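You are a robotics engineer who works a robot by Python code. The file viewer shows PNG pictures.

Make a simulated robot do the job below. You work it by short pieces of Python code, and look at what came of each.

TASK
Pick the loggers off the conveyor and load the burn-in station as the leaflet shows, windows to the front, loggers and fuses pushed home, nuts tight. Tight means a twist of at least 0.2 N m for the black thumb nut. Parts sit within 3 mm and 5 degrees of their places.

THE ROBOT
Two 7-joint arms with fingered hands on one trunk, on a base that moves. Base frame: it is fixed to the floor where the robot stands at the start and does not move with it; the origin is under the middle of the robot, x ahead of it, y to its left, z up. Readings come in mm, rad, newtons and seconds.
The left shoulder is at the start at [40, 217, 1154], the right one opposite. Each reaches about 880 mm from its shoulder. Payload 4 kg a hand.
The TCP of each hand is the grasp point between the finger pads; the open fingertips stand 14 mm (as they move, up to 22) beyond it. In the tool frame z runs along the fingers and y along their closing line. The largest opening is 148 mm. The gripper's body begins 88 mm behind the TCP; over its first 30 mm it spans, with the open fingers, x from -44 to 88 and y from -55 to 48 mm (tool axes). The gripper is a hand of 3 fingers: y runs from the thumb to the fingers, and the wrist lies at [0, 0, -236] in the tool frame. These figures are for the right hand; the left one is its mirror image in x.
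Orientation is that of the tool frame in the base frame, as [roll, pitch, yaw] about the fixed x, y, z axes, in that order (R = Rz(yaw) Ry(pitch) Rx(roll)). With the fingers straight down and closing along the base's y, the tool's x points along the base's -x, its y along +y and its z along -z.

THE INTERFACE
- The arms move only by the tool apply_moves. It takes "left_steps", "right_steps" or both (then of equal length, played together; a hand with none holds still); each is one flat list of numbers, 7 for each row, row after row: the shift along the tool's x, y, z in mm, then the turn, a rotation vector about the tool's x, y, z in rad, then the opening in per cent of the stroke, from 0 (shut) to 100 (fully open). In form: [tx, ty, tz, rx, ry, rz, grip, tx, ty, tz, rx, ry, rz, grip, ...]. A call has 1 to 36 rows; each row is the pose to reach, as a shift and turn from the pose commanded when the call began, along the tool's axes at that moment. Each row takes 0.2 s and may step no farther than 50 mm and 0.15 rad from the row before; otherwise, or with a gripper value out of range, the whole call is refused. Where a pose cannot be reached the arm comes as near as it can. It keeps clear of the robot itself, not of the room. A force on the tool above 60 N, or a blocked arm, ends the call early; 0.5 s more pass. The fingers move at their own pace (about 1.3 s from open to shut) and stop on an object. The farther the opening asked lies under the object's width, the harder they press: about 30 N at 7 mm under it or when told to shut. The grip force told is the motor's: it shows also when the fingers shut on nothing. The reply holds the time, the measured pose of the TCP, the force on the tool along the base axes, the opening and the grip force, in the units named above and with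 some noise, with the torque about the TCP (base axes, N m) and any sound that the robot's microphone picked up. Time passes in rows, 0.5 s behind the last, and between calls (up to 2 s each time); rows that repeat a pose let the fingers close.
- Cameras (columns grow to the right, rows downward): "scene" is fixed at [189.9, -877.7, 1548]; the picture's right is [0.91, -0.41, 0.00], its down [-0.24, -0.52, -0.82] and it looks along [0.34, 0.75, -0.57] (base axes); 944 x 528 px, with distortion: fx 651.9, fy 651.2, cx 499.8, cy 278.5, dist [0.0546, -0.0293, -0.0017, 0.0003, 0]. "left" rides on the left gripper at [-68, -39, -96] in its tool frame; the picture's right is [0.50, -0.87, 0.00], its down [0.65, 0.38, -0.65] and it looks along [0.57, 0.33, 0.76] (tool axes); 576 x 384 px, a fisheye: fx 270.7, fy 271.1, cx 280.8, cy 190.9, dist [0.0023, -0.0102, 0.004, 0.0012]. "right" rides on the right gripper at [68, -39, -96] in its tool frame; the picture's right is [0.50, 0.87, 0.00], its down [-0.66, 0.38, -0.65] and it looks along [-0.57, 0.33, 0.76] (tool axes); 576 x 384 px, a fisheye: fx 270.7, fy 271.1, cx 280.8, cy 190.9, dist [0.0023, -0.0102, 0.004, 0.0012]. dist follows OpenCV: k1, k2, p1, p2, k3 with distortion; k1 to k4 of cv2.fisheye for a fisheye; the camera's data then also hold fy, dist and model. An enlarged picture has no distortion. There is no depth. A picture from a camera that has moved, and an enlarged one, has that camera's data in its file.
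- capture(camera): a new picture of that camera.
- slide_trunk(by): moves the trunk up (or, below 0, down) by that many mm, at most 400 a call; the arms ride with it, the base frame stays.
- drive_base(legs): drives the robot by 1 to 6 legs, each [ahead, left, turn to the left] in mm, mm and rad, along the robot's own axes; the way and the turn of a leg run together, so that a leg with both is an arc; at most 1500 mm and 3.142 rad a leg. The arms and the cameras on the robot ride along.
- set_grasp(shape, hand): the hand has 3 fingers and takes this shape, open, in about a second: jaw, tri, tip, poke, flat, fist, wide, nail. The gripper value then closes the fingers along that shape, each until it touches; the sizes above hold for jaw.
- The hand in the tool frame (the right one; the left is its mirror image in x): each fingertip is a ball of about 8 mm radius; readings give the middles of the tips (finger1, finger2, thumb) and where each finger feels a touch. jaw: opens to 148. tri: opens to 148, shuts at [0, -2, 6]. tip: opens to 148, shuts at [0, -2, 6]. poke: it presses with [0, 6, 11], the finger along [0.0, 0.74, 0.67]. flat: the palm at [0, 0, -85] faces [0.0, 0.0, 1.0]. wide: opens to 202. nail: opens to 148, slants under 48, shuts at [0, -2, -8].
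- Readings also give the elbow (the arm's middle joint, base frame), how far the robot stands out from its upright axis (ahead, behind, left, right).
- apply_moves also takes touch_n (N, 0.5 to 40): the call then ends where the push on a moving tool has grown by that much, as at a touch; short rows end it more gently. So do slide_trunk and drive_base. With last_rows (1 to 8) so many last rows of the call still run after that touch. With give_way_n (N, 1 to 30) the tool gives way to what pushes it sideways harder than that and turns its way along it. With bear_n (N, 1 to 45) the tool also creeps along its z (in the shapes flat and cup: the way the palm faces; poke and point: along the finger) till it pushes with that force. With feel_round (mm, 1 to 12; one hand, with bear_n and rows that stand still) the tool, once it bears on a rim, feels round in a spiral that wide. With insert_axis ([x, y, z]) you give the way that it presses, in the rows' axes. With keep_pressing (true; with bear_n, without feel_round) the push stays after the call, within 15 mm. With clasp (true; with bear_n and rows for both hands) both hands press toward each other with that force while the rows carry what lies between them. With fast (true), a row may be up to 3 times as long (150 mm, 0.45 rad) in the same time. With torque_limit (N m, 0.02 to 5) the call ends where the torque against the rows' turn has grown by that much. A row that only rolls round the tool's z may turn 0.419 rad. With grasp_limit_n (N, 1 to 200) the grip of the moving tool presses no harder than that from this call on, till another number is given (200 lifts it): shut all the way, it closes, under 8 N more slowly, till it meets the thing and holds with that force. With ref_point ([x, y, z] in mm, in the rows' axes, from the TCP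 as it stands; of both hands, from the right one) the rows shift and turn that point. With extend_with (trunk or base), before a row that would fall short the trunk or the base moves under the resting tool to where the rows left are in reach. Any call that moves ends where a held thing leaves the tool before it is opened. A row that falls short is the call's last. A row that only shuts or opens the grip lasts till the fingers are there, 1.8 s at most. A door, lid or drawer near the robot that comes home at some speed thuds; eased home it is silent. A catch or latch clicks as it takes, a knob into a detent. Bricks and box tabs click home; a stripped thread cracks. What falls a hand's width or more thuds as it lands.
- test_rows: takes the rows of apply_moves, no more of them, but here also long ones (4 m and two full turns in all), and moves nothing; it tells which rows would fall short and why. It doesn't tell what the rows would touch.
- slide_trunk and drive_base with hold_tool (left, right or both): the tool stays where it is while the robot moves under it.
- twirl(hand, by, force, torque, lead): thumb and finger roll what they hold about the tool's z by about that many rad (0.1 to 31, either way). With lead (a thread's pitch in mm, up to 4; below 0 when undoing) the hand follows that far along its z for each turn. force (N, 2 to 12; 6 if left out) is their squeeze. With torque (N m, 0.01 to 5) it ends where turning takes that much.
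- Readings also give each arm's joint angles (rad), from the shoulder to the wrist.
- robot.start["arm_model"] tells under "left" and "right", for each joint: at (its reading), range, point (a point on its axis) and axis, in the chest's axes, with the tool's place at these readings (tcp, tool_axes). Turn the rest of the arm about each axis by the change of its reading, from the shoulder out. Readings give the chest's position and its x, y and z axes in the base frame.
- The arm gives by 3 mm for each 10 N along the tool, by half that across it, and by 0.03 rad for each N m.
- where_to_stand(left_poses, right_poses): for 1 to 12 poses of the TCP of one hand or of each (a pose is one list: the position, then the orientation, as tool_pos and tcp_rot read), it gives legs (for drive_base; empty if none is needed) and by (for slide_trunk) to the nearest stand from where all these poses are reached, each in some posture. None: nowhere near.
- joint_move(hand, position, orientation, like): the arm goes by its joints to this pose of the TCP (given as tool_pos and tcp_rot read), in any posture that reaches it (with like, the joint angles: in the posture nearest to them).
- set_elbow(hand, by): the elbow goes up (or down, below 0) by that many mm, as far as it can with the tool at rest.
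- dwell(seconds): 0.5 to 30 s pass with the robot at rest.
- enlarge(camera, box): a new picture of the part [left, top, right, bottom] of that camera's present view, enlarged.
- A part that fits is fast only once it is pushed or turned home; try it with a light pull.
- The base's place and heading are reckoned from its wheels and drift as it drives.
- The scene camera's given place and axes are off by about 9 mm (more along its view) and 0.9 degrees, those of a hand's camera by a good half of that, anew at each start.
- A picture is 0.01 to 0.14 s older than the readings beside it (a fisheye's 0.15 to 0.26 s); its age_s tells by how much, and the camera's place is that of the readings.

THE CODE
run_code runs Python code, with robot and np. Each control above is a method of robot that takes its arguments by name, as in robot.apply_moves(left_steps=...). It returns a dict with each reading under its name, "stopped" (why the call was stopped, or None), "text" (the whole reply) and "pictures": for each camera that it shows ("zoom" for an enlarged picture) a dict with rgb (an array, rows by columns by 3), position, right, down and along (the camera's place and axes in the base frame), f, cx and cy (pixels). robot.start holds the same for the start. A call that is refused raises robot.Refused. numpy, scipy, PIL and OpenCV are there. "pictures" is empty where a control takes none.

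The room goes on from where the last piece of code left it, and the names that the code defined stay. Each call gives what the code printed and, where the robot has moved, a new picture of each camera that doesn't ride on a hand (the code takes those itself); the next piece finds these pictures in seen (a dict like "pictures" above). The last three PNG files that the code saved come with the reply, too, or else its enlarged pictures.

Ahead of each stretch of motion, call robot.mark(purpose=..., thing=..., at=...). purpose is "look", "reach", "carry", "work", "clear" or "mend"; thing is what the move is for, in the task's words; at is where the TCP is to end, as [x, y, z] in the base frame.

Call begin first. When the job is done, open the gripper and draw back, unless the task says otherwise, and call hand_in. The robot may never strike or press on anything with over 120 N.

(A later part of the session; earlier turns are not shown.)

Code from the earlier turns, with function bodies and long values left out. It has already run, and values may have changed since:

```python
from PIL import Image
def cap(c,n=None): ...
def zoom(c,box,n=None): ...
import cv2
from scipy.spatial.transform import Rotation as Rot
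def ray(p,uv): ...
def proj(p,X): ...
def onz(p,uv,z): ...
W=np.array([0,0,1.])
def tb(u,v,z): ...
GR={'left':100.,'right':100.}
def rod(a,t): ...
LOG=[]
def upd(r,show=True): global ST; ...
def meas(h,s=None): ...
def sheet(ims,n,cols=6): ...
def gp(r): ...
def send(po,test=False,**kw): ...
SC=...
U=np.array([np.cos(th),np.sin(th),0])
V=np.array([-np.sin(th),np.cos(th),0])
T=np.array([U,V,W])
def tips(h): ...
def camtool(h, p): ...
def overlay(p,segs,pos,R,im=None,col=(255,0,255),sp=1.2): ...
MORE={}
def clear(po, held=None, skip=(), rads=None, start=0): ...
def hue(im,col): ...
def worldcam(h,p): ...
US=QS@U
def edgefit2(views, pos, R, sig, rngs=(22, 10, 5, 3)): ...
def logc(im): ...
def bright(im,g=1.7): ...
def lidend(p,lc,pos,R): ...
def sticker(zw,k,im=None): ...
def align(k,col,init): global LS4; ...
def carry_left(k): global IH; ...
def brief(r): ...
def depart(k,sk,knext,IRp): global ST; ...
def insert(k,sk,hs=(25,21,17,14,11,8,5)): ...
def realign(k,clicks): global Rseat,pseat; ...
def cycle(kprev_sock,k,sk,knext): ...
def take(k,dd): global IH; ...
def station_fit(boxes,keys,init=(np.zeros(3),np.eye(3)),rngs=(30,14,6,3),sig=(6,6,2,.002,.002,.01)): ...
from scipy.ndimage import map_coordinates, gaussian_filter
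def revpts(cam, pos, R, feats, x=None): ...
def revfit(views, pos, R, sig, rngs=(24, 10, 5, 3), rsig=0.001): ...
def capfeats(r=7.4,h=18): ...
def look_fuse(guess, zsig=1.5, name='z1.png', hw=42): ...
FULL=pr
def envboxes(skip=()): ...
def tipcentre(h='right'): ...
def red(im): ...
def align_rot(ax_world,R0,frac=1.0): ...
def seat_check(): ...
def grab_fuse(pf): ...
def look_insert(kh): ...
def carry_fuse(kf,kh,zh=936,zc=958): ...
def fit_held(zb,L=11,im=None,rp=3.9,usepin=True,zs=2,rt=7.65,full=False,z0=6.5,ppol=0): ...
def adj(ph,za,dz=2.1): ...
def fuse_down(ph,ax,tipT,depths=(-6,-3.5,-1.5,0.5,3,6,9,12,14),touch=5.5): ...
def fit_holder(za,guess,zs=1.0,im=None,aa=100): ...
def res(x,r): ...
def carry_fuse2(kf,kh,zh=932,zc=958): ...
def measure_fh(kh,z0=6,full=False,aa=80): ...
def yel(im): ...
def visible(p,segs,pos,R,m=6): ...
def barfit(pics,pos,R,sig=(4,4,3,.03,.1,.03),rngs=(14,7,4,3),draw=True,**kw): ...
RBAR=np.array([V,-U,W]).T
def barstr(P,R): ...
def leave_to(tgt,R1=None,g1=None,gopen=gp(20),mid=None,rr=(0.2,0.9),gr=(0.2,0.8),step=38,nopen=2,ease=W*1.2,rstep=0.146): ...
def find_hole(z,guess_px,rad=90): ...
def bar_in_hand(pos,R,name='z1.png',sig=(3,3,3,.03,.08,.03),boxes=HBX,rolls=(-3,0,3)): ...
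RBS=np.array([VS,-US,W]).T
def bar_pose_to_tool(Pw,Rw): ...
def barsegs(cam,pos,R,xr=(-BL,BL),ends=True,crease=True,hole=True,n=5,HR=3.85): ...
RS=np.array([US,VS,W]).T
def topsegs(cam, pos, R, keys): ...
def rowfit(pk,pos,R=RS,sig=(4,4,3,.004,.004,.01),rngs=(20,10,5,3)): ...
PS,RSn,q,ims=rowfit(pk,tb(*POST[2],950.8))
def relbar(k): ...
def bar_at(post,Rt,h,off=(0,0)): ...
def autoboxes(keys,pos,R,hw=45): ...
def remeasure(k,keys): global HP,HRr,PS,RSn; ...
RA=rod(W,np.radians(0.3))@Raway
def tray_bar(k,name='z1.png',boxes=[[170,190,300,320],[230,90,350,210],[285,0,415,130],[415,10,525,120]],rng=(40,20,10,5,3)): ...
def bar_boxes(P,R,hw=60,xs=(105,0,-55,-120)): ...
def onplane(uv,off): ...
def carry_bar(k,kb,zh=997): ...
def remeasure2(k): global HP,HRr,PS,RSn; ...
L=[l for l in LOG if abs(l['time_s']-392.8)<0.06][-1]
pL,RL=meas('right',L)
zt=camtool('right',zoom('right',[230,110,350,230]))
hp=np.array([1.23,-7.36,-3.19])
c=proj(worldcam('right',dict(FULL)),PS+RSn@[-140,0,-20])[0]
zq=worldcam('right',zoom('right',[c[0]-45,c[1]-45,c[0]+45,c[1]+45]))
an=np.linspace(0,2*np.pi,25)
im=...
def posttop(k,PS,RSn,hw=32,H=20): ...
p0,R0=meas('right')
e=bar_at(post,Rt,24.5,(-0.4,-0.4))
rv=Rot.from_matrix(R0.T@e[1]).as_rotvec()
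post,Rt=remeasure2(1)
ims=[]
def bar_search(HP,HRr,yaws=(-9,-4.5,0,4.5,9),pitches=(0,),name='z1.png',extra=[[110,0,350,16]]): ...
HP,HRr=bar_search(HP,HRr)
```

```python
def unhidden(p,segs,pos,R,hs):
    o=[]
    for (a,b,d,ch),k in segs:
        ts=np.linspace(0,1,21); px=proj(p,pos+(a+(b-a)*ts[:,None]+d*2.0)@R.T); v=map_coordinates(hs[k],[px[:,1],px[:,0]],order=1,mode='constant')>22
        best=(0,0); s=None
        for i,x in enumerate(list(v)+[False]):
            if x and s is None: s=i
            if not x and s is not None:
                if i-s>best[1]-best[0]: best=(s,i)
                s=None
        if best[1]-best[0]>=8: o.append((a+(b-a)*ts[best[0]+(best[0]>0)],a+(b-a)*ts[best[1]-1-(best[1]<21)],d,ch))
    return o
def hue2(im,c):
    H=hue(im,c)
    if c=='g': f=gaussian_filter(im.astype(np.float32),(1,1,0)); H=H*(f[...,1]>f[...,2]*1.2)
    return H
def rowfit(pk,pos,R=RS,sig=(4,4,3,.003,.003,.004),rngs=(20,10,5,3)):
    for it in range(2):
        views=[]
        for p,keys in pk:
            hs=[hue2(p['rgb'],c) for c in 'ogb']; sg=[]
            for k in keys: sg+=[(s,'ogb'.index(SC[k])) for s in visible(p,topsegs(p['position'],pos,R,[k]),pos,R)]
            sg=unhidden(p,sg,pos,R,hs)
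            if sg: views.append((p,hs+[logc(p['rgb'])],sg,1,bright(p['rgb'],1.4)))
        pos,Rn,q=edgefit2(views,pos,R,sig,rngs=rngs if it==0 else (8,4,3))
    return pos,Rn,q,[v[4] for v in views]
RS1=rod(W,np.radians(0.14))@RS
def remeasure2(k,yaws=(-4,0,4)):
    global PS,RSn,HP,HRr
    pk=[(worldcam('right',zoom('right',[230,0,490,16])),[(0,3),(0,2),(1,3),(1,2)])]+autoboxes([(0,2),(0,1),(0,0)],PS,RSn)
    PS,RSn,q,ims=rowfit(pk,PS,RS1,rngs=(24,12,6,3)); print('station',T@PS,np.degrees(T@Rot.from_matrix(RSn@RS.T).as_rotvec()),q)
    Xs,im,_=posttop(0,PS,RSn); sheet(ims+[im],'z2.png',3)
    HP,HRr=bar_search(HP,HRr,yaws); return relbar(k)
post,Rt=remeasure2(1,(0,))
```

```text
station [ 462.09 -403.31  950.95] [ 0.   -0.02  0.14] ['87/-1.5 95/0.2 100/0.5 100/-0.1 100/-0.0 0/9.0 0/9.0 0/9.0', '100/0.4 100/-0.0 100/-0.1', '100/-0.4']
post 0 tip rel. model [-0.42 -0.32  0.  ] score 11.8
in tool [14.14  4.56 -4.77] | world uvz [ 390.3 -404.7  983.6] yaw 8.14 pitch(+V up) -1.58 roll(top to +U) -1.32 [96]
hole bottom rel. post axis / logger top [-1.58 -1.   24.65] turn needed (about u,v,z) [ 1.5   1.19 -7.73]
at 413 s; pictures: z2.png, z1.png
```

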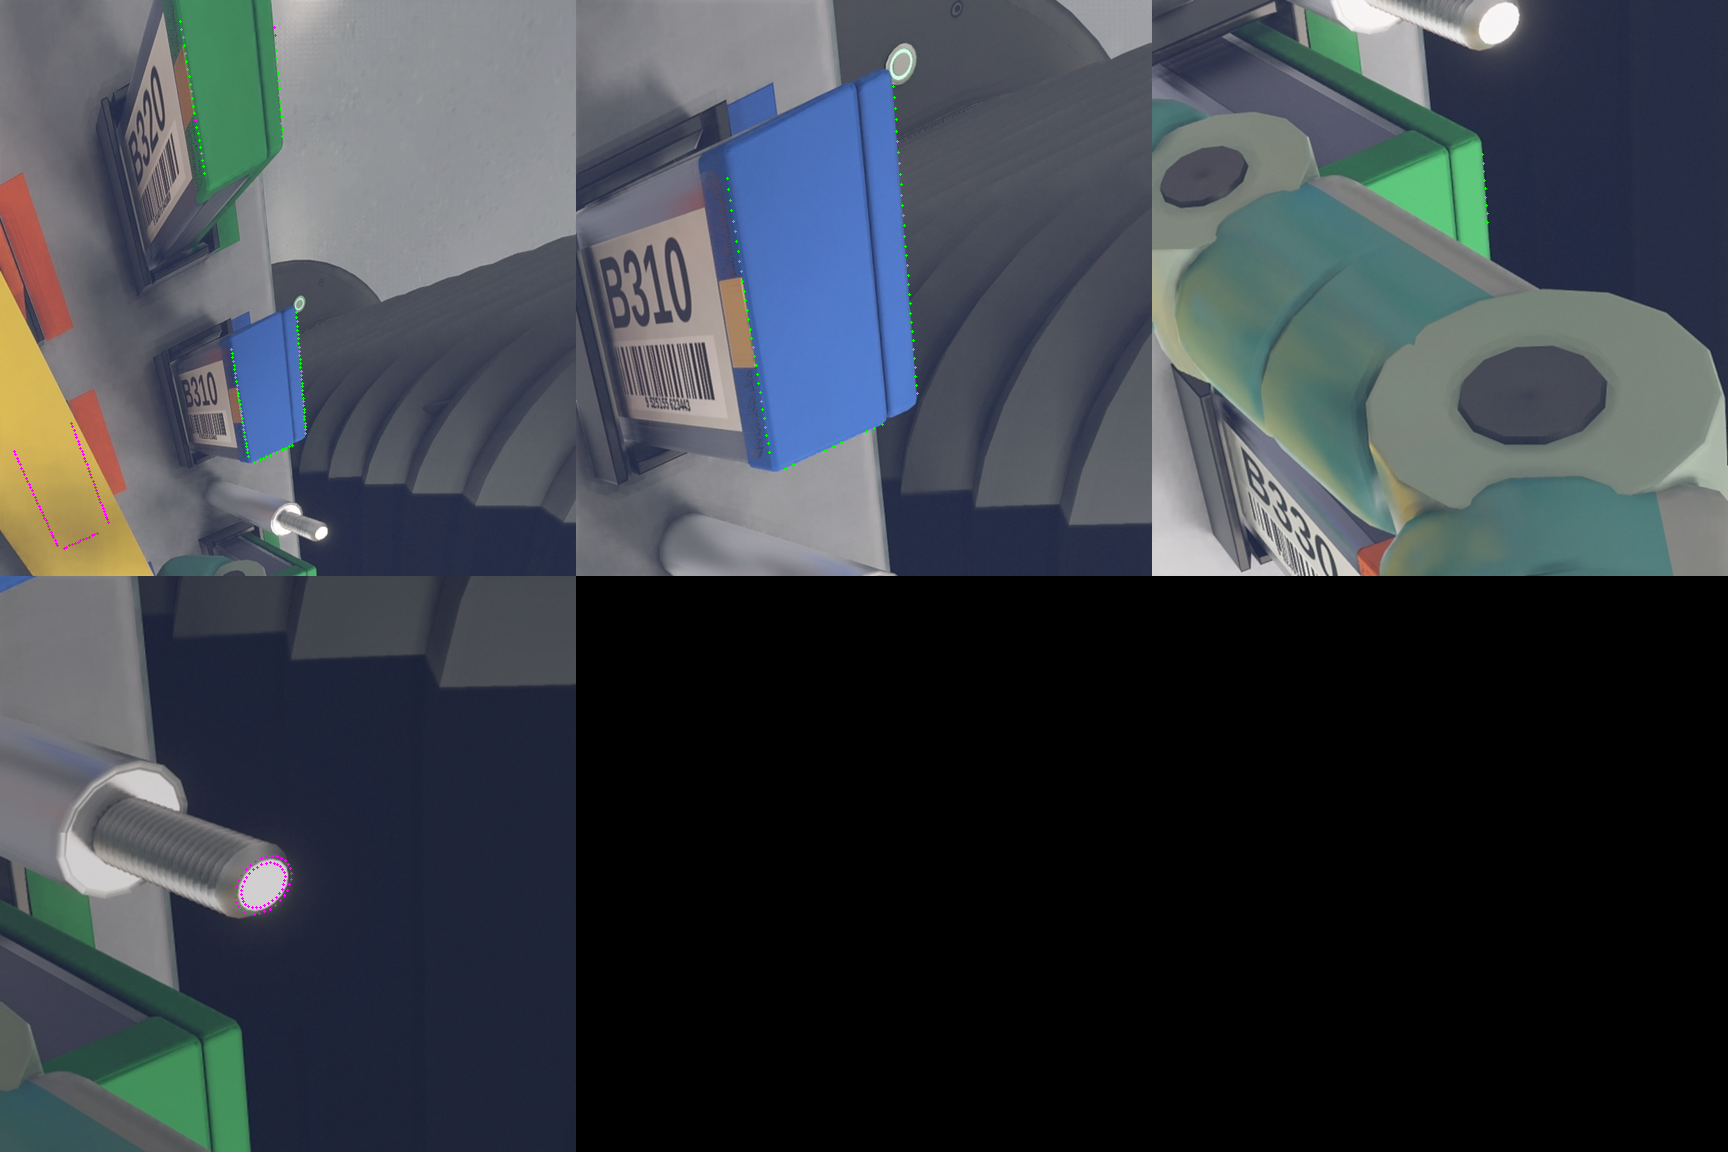

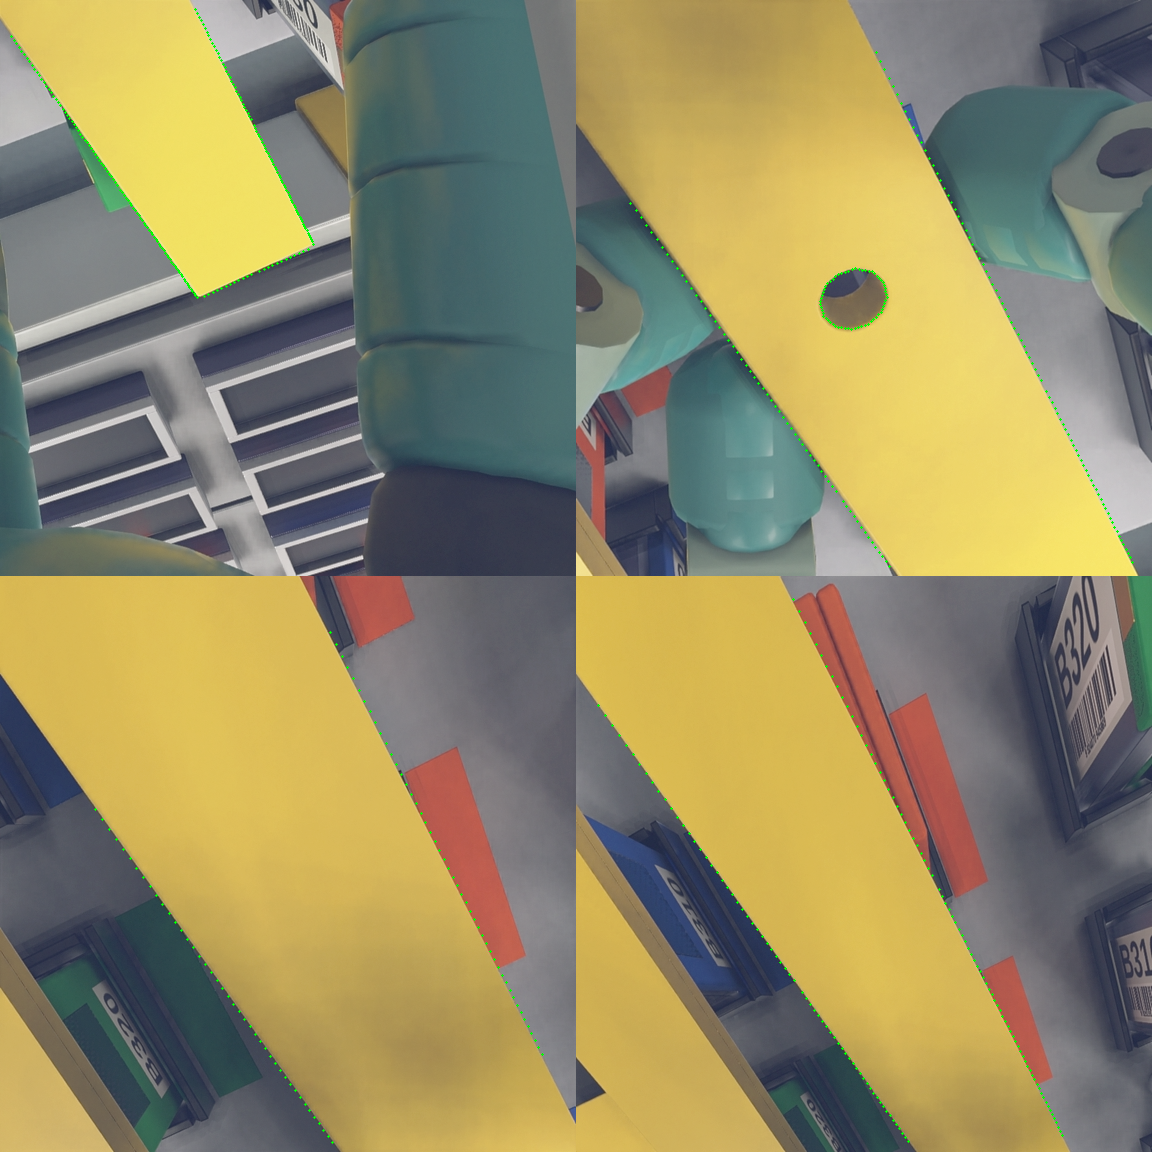

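```python
p0,R0=meas('right'); e=bar_at(post,Rt,23.8,(-0.4,-0.3)); rv=Rot.from_matrix(R0.T@e[1]).as_rotvec()
robot.mark(purpose='carry',thing='yellow bar',at=[float(x) for x in e[0]-W*24])
r=send({'right':[(p0+(e[0]-p0)*f,R0@Rot.from_rotvec(rv*f).as_matrix(),e[2]) for f in (.15,.5,.85,1)]}); tips('right')
post,Rt=remeasure2(1,(-8,-4,0,4))
```

```text
t=414.2 stopped=None
 L [ 385.  -108.1 1139.9] F=[ 0.   0.  -0.9] open=54.7 gf=0.1 margin=0.46
 R [ 405.2 -400.2  974.6] F=[ 0.6 -0.2 -0.6] open=31.6 gf=15.2 margin=0.65
right tips [[27.9, 12.5, 6.9], [-10.0, 1.1, -1.1], [0.1, -15.7, 1.4]] {'right_touch': [[23.8, 9.4, 5.5], [-5.5, 2.9, -0.2], [3.9, -12.6, 3.2]]}
station [ 462.25 -402.66  950.28] [-0.06 -0.   -0.03] ['100/-1.0 77/0.8 100/0.8 100/-0.1 100/-0.0 0/9.0 0/9.0 0/9.0', '100/0.5 100/0.0 100/-0.1', '100/-0.5']
post 0 tip rel. model [-0.44 -0.17  0.  ] score 11.9
in tool [14.15  4.55 -4.79] | world uvz [ 391.9 -403.3  982.2] yaw 0.54 pitch(+V up) -0.04 roll(top to +U) 0.03 [96, 96, 96, 96]
hole bottom rel. post axis / logger top [-0.3  -0.38 23.95] turn needed (about u,v,z) [-0.03 -0.03 -0.27]
at 414 s; pictures: scene, z2.png, z1.png
```

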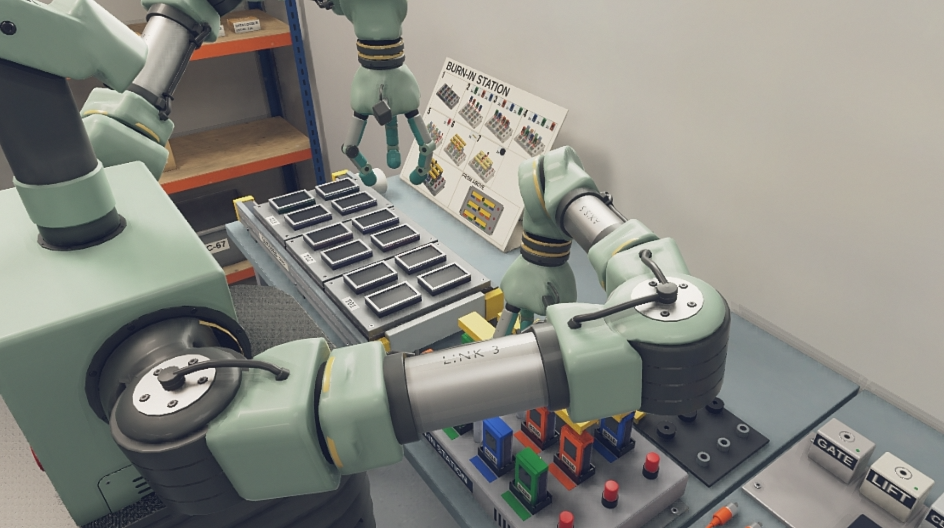

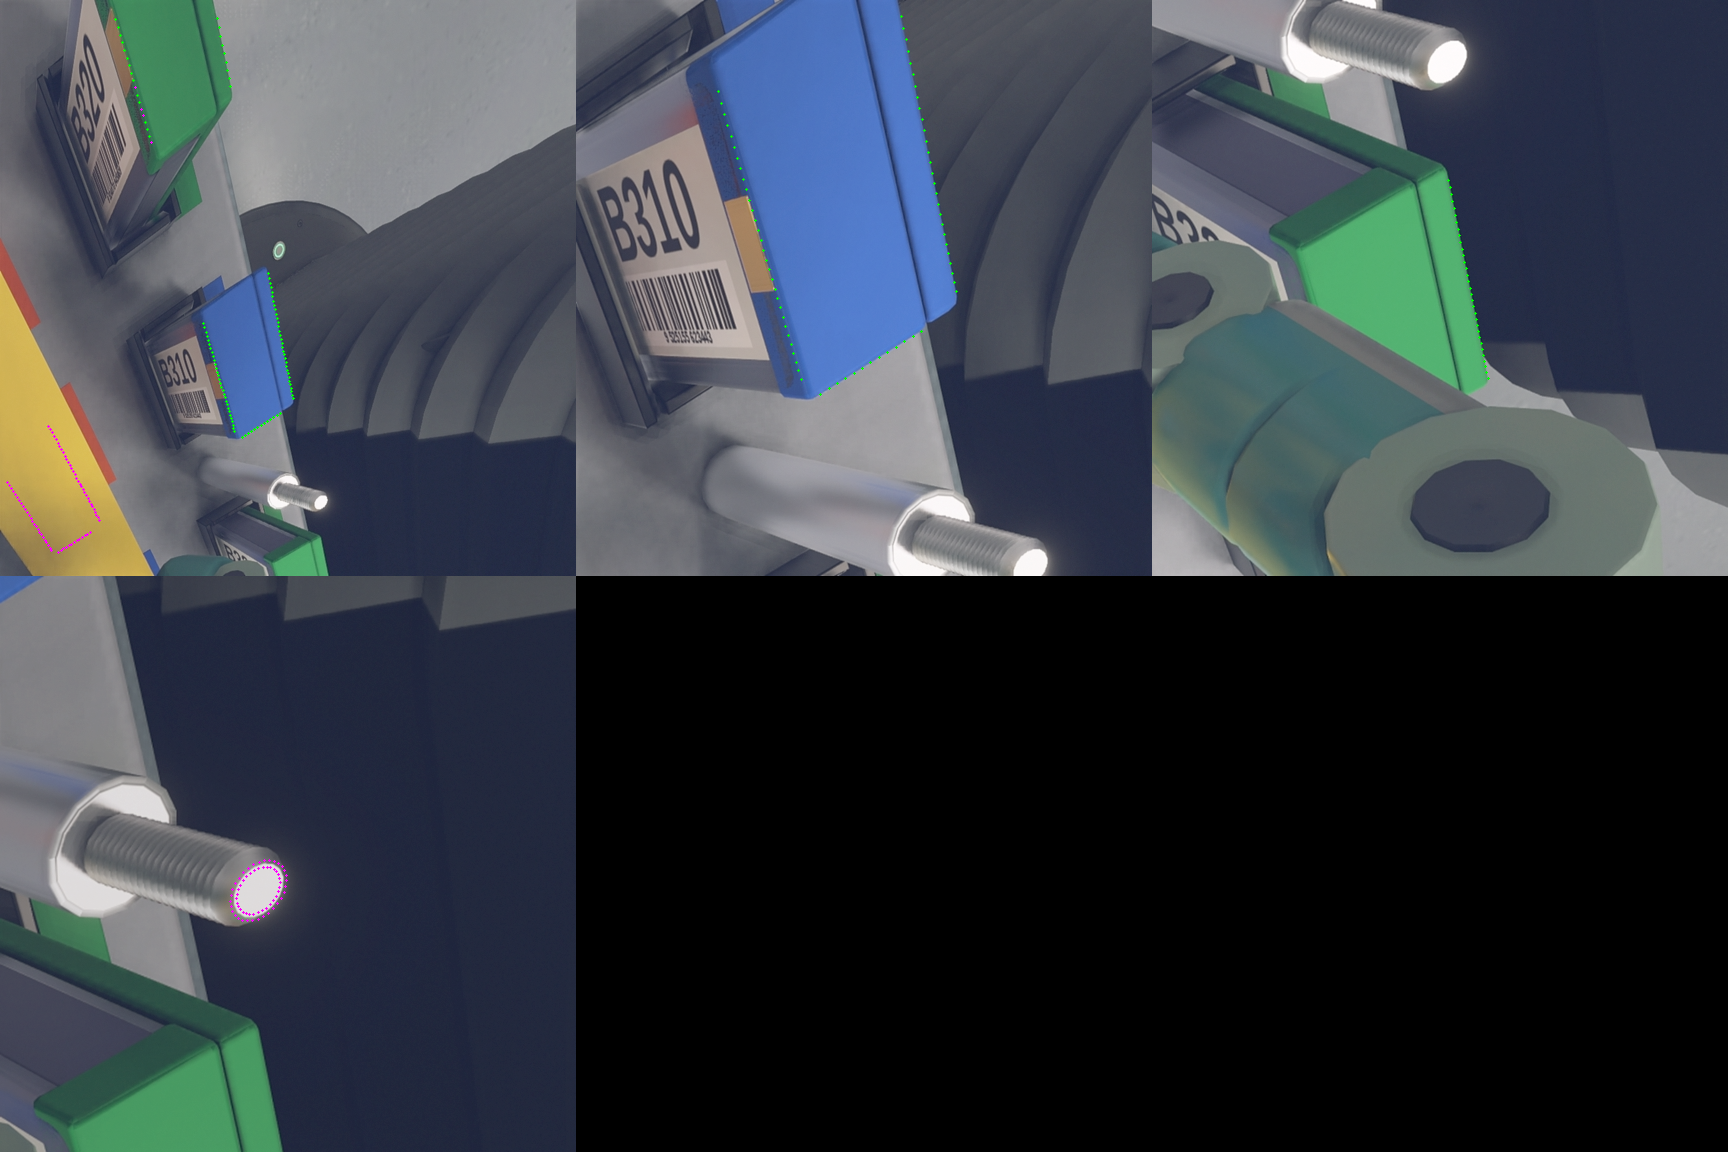

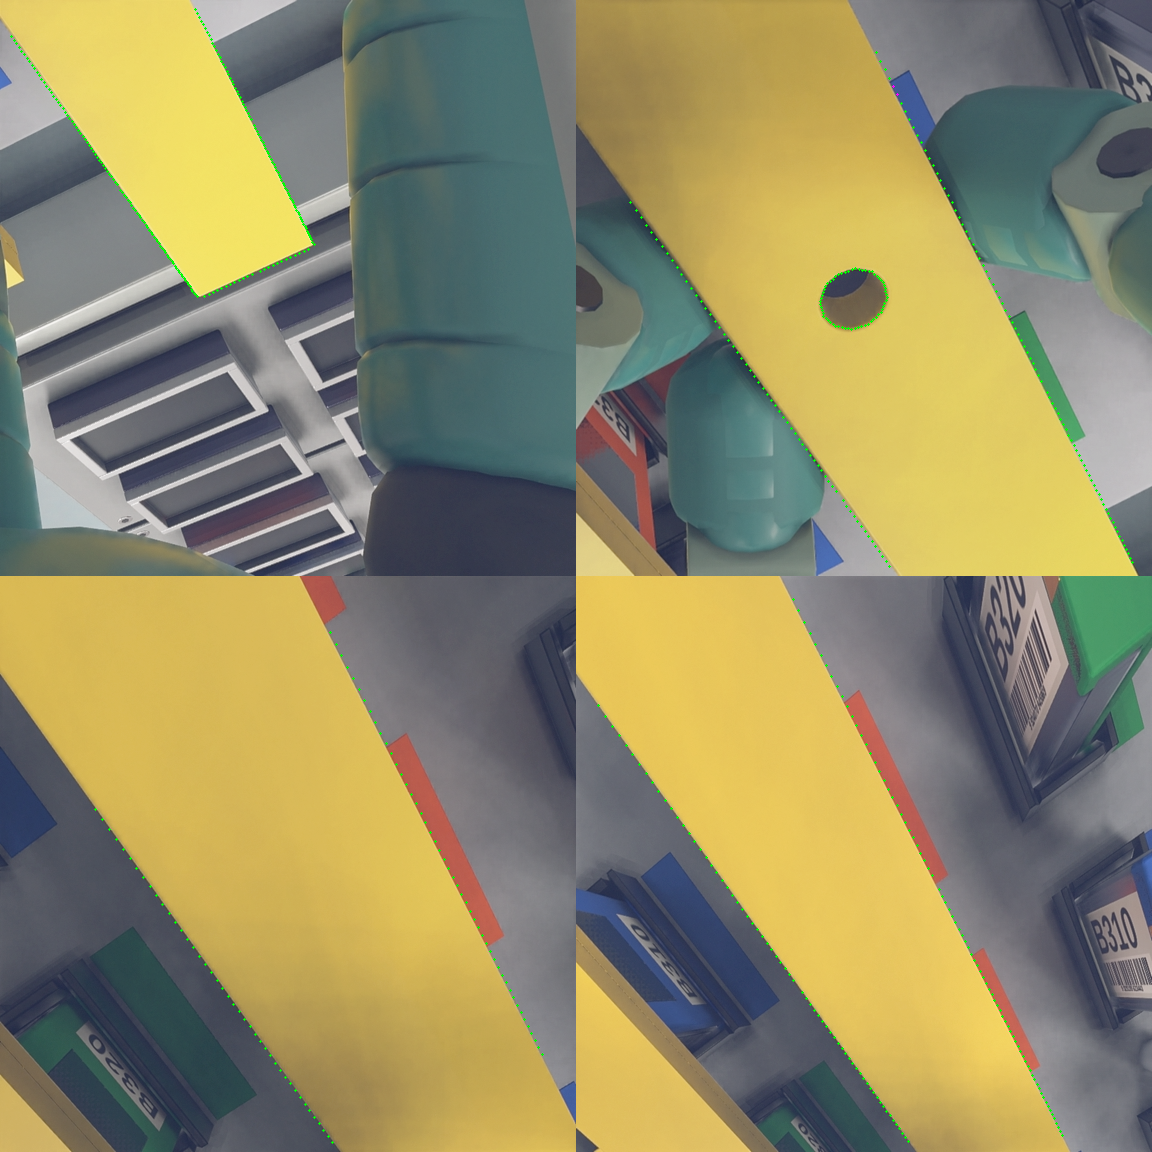

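```python
po={'right':[bar_at(post,Rt,h,(-0.4,-0.2)) for h in (22,18,14,9,5,2,-1,-4)]}
r=send(po,touch_n=4); tips('right')
post,Rt=remeasure2(1,(-2,0,2))
```

```text
t=416.6 stopped=stopped in row 8 (right hand): the force on the tool changed by as much as was asked; the commanded pose now lies on the row's line, as far along as the tool got
 L [ 385.3 -107.9 1139.7] F=[ 0.   0.1 -0.1] open=54.7 gf=0.1 margin=0.46
 R [ 404.9 -402.2  951.9] F=[ 0.2  0.1 -1.1] open=32.7 gf=16.2 margin=0.64
right tips [[27.9, 12.5, 6.9], [-7.9, 2.1, -1.2], [-0.4, -15.1, 0.8]] {'right_touch': [[23.8, 10.4, 6.0], [-5.6, 3.0, -0.7], [4.2, -13.1, 2.1]]}
station [ 462.55 -403.49  951.98] [-0.    0.01  0.08] ['100/0.5 100/-0.1 100/-0.5 0/9.0 0/9.0 0/9.0', '100/-0.1 100/-0.3 100/0.1', '100/-0.0']
post 0 tip rel. model [-0.55 -0.16  0.  ] score 11.9
in tool [18.75 -2.49 -6.21] | world uvz [ 391.6 -413.5  961.5] yaw -0.02 pitch(+V up) 1.27 roll(top to +U) -0.56 [35, 35, 35]
hole bottom rel. post axis / logger top [-0.93 -9.34  1.55] turn needed (about u,v,z) [-1.27  0.57  0.39]
at 417 s; pictures: scene, z2.png, z1.png
```

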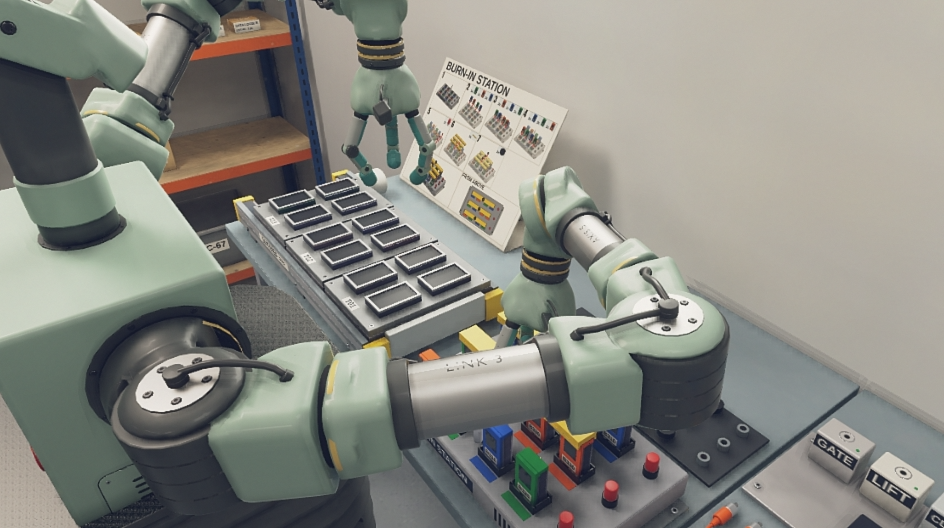

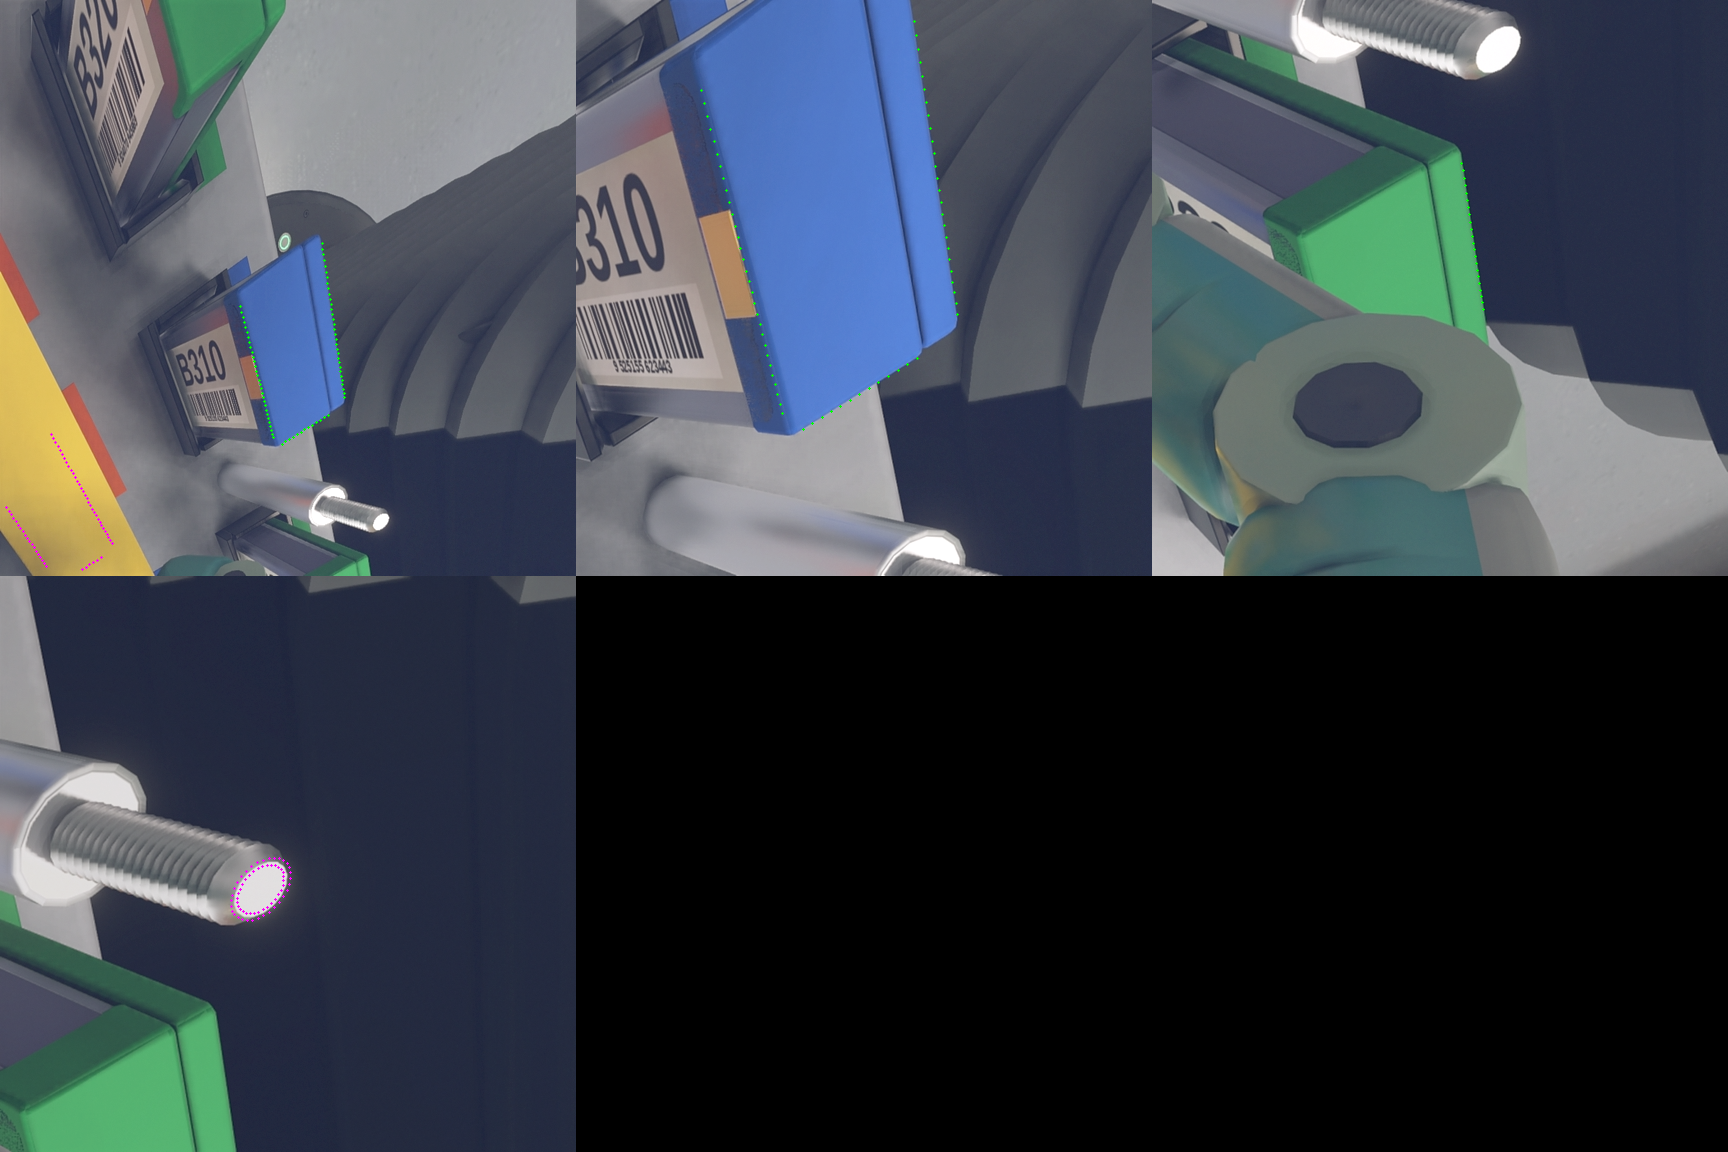

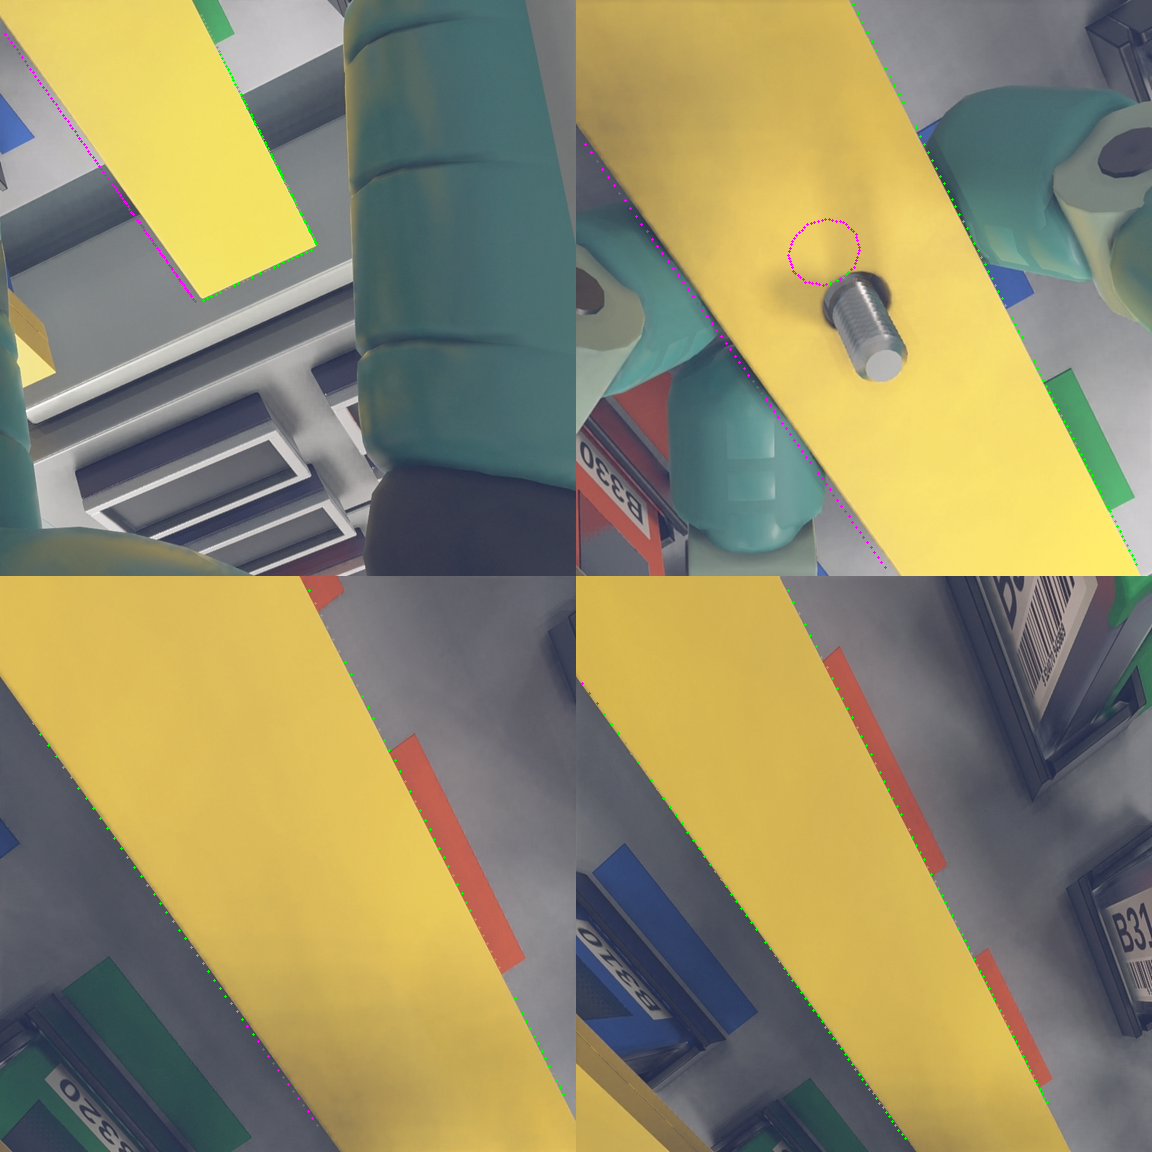

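```python
def bar_seated(HP,HRr,k):
    p0,R0=meas('right'); bx=bar_boxes(p0+R0@HP,R0@HRr,hw=70)[:3]+[[110,0,350,16]]; zz=[camtool('right',zoom('right',b)) for b in bx]
    P,Rn,q,im=barfit(zz,HP,HRr,sig=(.3,.3,1,.03,.03,.03),rngs=(16,8,4,3),hole=False); sheet(im,'z1.png',2); print(P,barstr(p0+R0@P,R0@Rn),q); return P,Rn
p0,R0=meas('right'); HP,HRr=bar_seated(np.array([14.15,4.7,-4.85]),R0.T@RBS,1); relbar(1);
```

```text
[14.28  4.84 -5.11] uvz [ 391.4 -405.   959.9] yaw 0.10 pitch(+V up) -0.09 roll(top to +U) -0.51 ['100/0.1 100/0.0 100/0.6 100/0.5 100/0.0 100/-0.0', '100/-0.8 100/-0.8 100/-0.4 100/-0.2', '100/-0.1 100/-0.3', '100/0.5 100/0.5 100/0.6 100/0.4']
hole bottom rel. post axis / logger top [-1.06 -1.03 -0.08] turn needed (about u,v,z) [0.09 0.52 0.26]
at 417 s; pictures: z1.png
```

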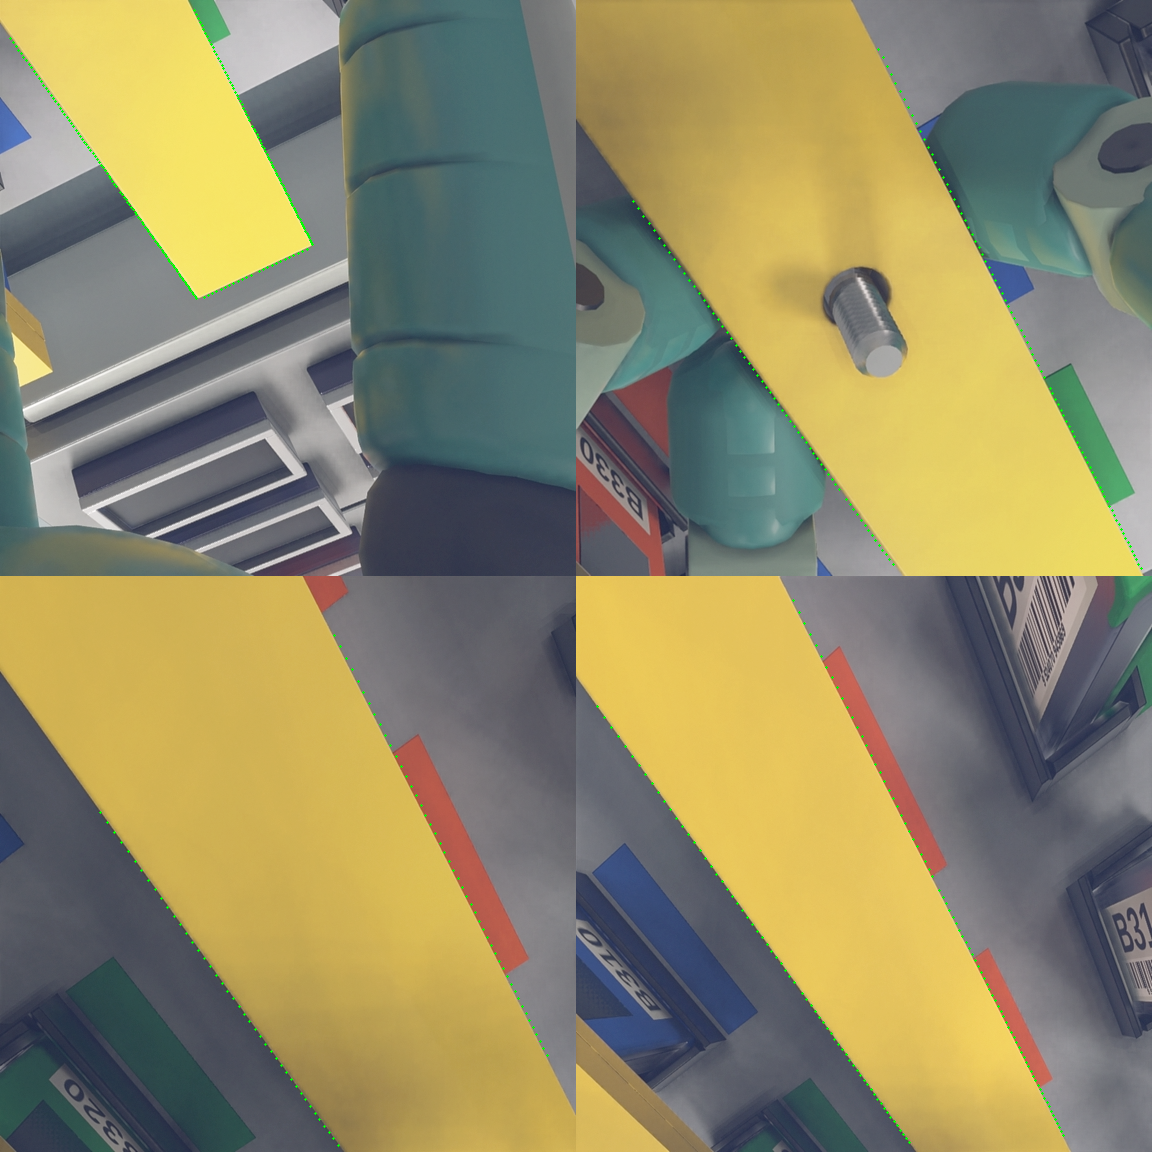

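```python
MORE['sb1']=(PS-US*70+W*1.5,(14.5,125,6.5)); MORE['sb2']=(PS+W*1.5,(14.5,125,6.5))
p0,R0=meas('right'); tgt=tb(543.5,-361.5,903)
mid=[p0+W*38-U*2.5,p0+W*52+U*22,tb(490,-385,1003),tb(538,-366,975),tgt+W*25,tgt]
po=leave_to(tgt,R1=RA,g1=gp(34.5),gopen=gp(38),mid=mid,step=38,rr=(0.05,1.0),gr=(0.5,0.9),ease=-U*2.5); cl=clear(po,start=3,skip=('station',)); t=send(po,test=True); print(t)
assert cl>3 and t.startswith('every')
robot.mark(purpose='reach',thing='yellow bar',at=[float(x) for x in tb(542.5,-361.5,865)])
r=send(po); tips('right'); pr=cap('right','r.png')
Rg=rod(V,np.radians(-14))@rod(W,0.005)@RBAR; g0=tb(547.3,-363,866.5)
def near_bar(g0,Rg):
    zz=[worldcam('right',zoom('right',b)) for b in bar_boxes(g0,Rg)[:3]+[[415,10,525,120]]]; c=find_hole(zz[1],proj(zz[1],g0)[0],110)
    if c is not None: g0=onz(zz[1],c,g0[2])
    P,R,q,im=barfit(zz,g0,Rg,sig=(4,4,3,.005,.03,.02),rngs=(16,8,4,3)); print(barstr(P,R),q); sheet(im,'z1.png',2); return P,R
P0_,R0_=near_bar(g0,Rg)
zw_=worldcam('right',zoom('right',[330,40,450,160])); Image.fromarray(bright(zw_['rgb'],2)).save('z2.png')
```

```text
[(402, -402, 952), (402, -402, 952), (403, -402, 960), (404, -402, 976), (416, -402, 998), (441, -398, 1003), (467, -391, 1003), (492, -383, 998), (515, -375, 988), (534, -367, 971), (541, -363, 946), (543, -362, 924), (543, -362, 910), (544, -362, 903)]
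clearance [(4.7, 'r:sb1', 3), (7.3, 'r:L11', 3), (8.1, 'r:post2', 8), (10.2, 'r:L12', 3), (12.9, 'r:sb2', 3)] rows 14
every row is in reach
t=419.9 stopped=None
 L [ 385.  -107.5 1139.9] F=[-0.1  0.1  0. ] open=54.7 gf=0.0 margin=0.46
 R [ 544.4 -361.1  902.8] F=[-0.1 -0.3  0.4] open=54.3 gf=0.3 margin=0.79
right tips [[30.1, 17.4, 6.0], [-30.5, 17.3, 6.1], [0.0, -35.7, 5.7]] {'right_touch': [[23.8, 10.4, 6.0], [-5.6, 3.0, -0.7], [4.2, -13.1, 2.1]]}
uvz [ 545.5 -365.3  868. ] yaw 0.25 pitch(+V up) 0.17 roll(top to +U) -13.75 ['100/-0.2 100/0.3 100/0.4 100/-0.1 100/0.3 100/0.5 100/0.5 100/-0.4', '100/0.3 100/-0.4 100/-0.2 100/0.4 81/0.2 100/-0.2 100/0.0 100/0.5 100/-0.1 100/0.1 100/0.3 100/0.3 100/0.1 100/-0.3 100/-0.5 100/-0.4 100/0.5 100/-0.4', '100/-0.2 100/-0.2 100/-0.3 100/0.4 100/0.5 100/0.1', '100/0.4 100/1.0 100/0.5 100/0.5 100/0.2 100/-0.3']
at 420 s; pictures: scene, r.png, z1.png, z2.png
```

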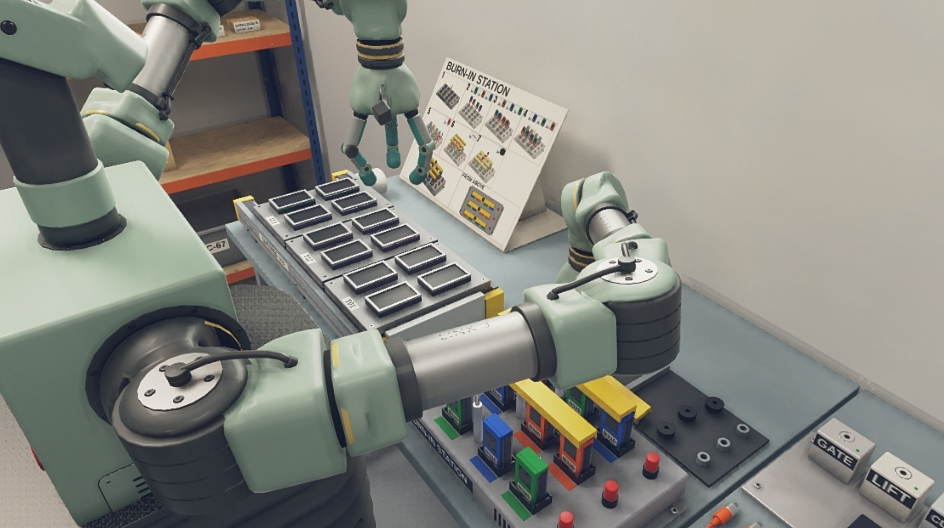

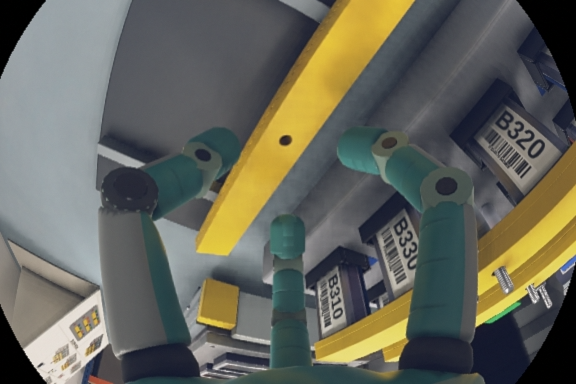

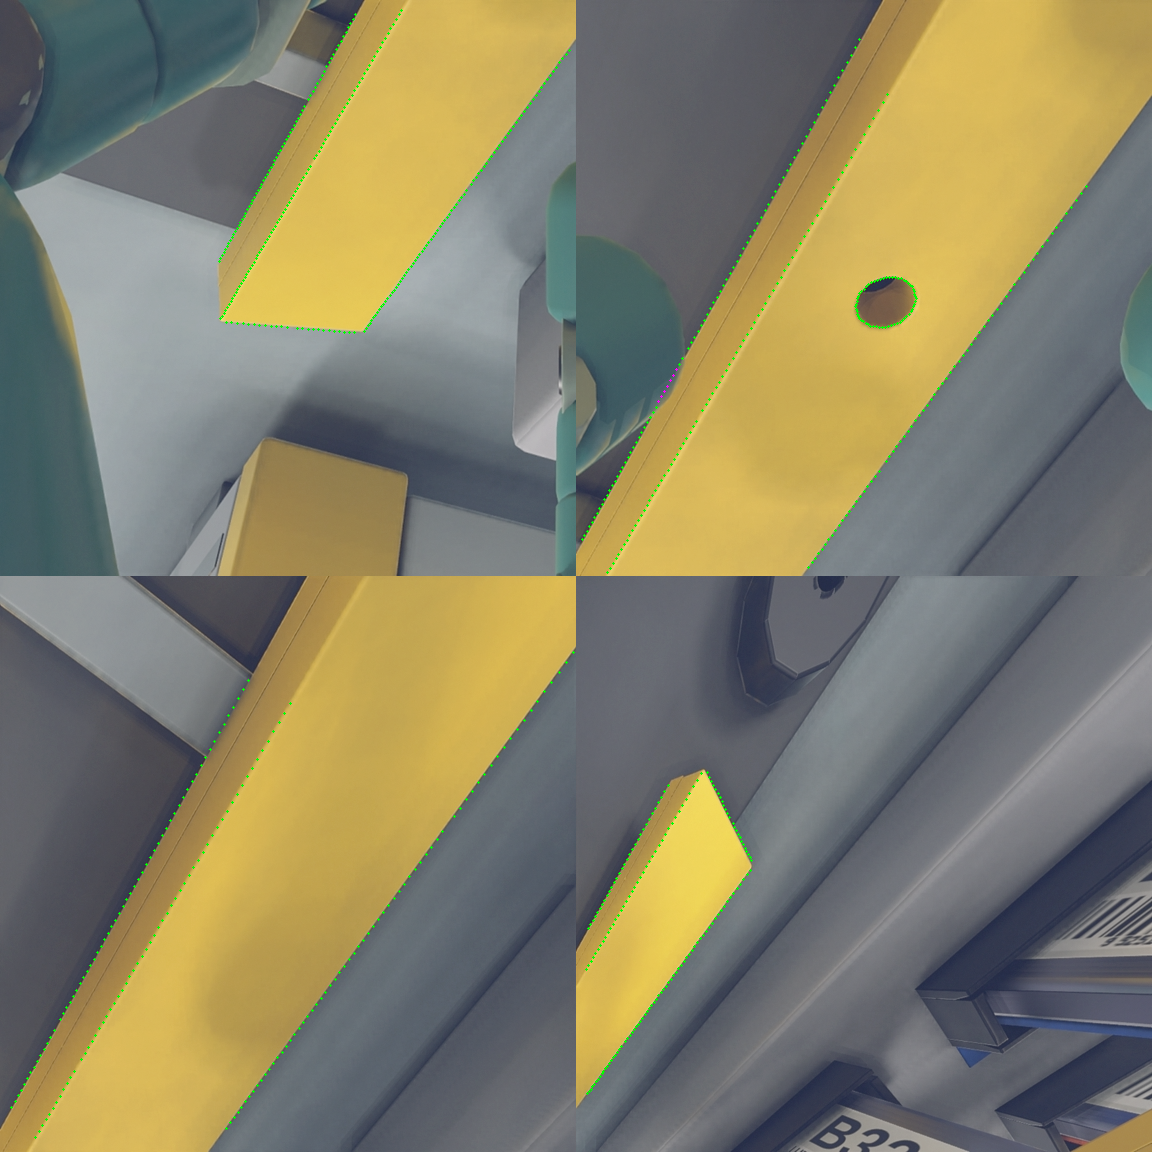

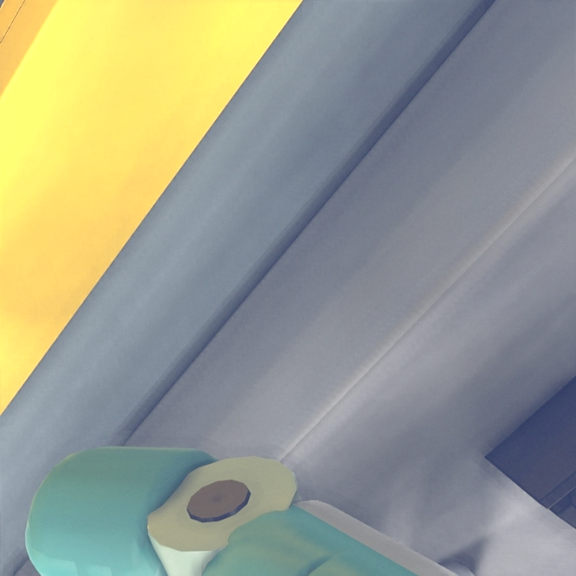

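```python
print('wall foot',T@onz(zw_,(310,222),848),'top fillet',T@onz(zw_,(450,275),886))
p0,R0=meas('right'); tgt=tb(541.2,-363.6,866.6); g=GR['right']
po={'right':[(tgt+W*d+U*o,RA,g) for d,o in((28,1.2),(19,0.3),(11,0),(5,0),(0,0))]}
r=send(po,touch_n=4); tips('right')
P0_,R0_=near_bar(P0_,R0_); p0,R0=meas('right'); print('bar in tool',R0.T@(P0_-p0))
Image.fromarray(bright(zoom('right',[310,100,440,230])['rgb'],2)).save('z2.png')
```

```text
wall foot [ 501.49 -435.46  848.  ] top fillet [ 502.77 -438.84  886.  ]
t=422.0 stopped=None
 L [ 385.1 -107.7 1139.8] F=[-0.2 -0.4  0.5] open=54.7 gf=0.2 margin=0.46
 R [ 540.3 -363.6  866.9] F=[0.8 0.3 0.3] open=54.3 gf=0.0 margin=0.80
right tips [[30.1, 17.4, 6.0], [-30.5, 17.3, 6.1], [0.0, -35.7, 5.7]] {'right_touch': [[23.8, 10.4, 6.0], [-5.6, 3.0, -0.7], [4.2, -13.1, 2.1]]}
uvz [ 544.1 -364.2  867.5] yaw 0.28 pitch(+V up) 0.22 roll(top to +U) -13.88 ['100/-0.1 100/0.2 100/0.4 100/0.1 100/0.1 97/0.5 100/0.4 100/-0.4', '100/0.2 100/-0.3 100/-0.5 100/-0.2 100/-0.1 100/-0.3 100/-0.2 100/0.5 100/-0.2 100/-0.1 100/-0.3 100/0.4 100/0.2 100/-0.0 100/-0.3 100/-0.5 100/0.8 100/-0.1', '100/-0.3 100/-0.4 100/0.5', '100/0.4 100/0.3 100/0.5 100/0.2 100/0.2 100/-0.3']
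bar in tool [ 0.62 -3.85 -0.56]
at 422 s; pictures: scene, z1.png, z2.png
```

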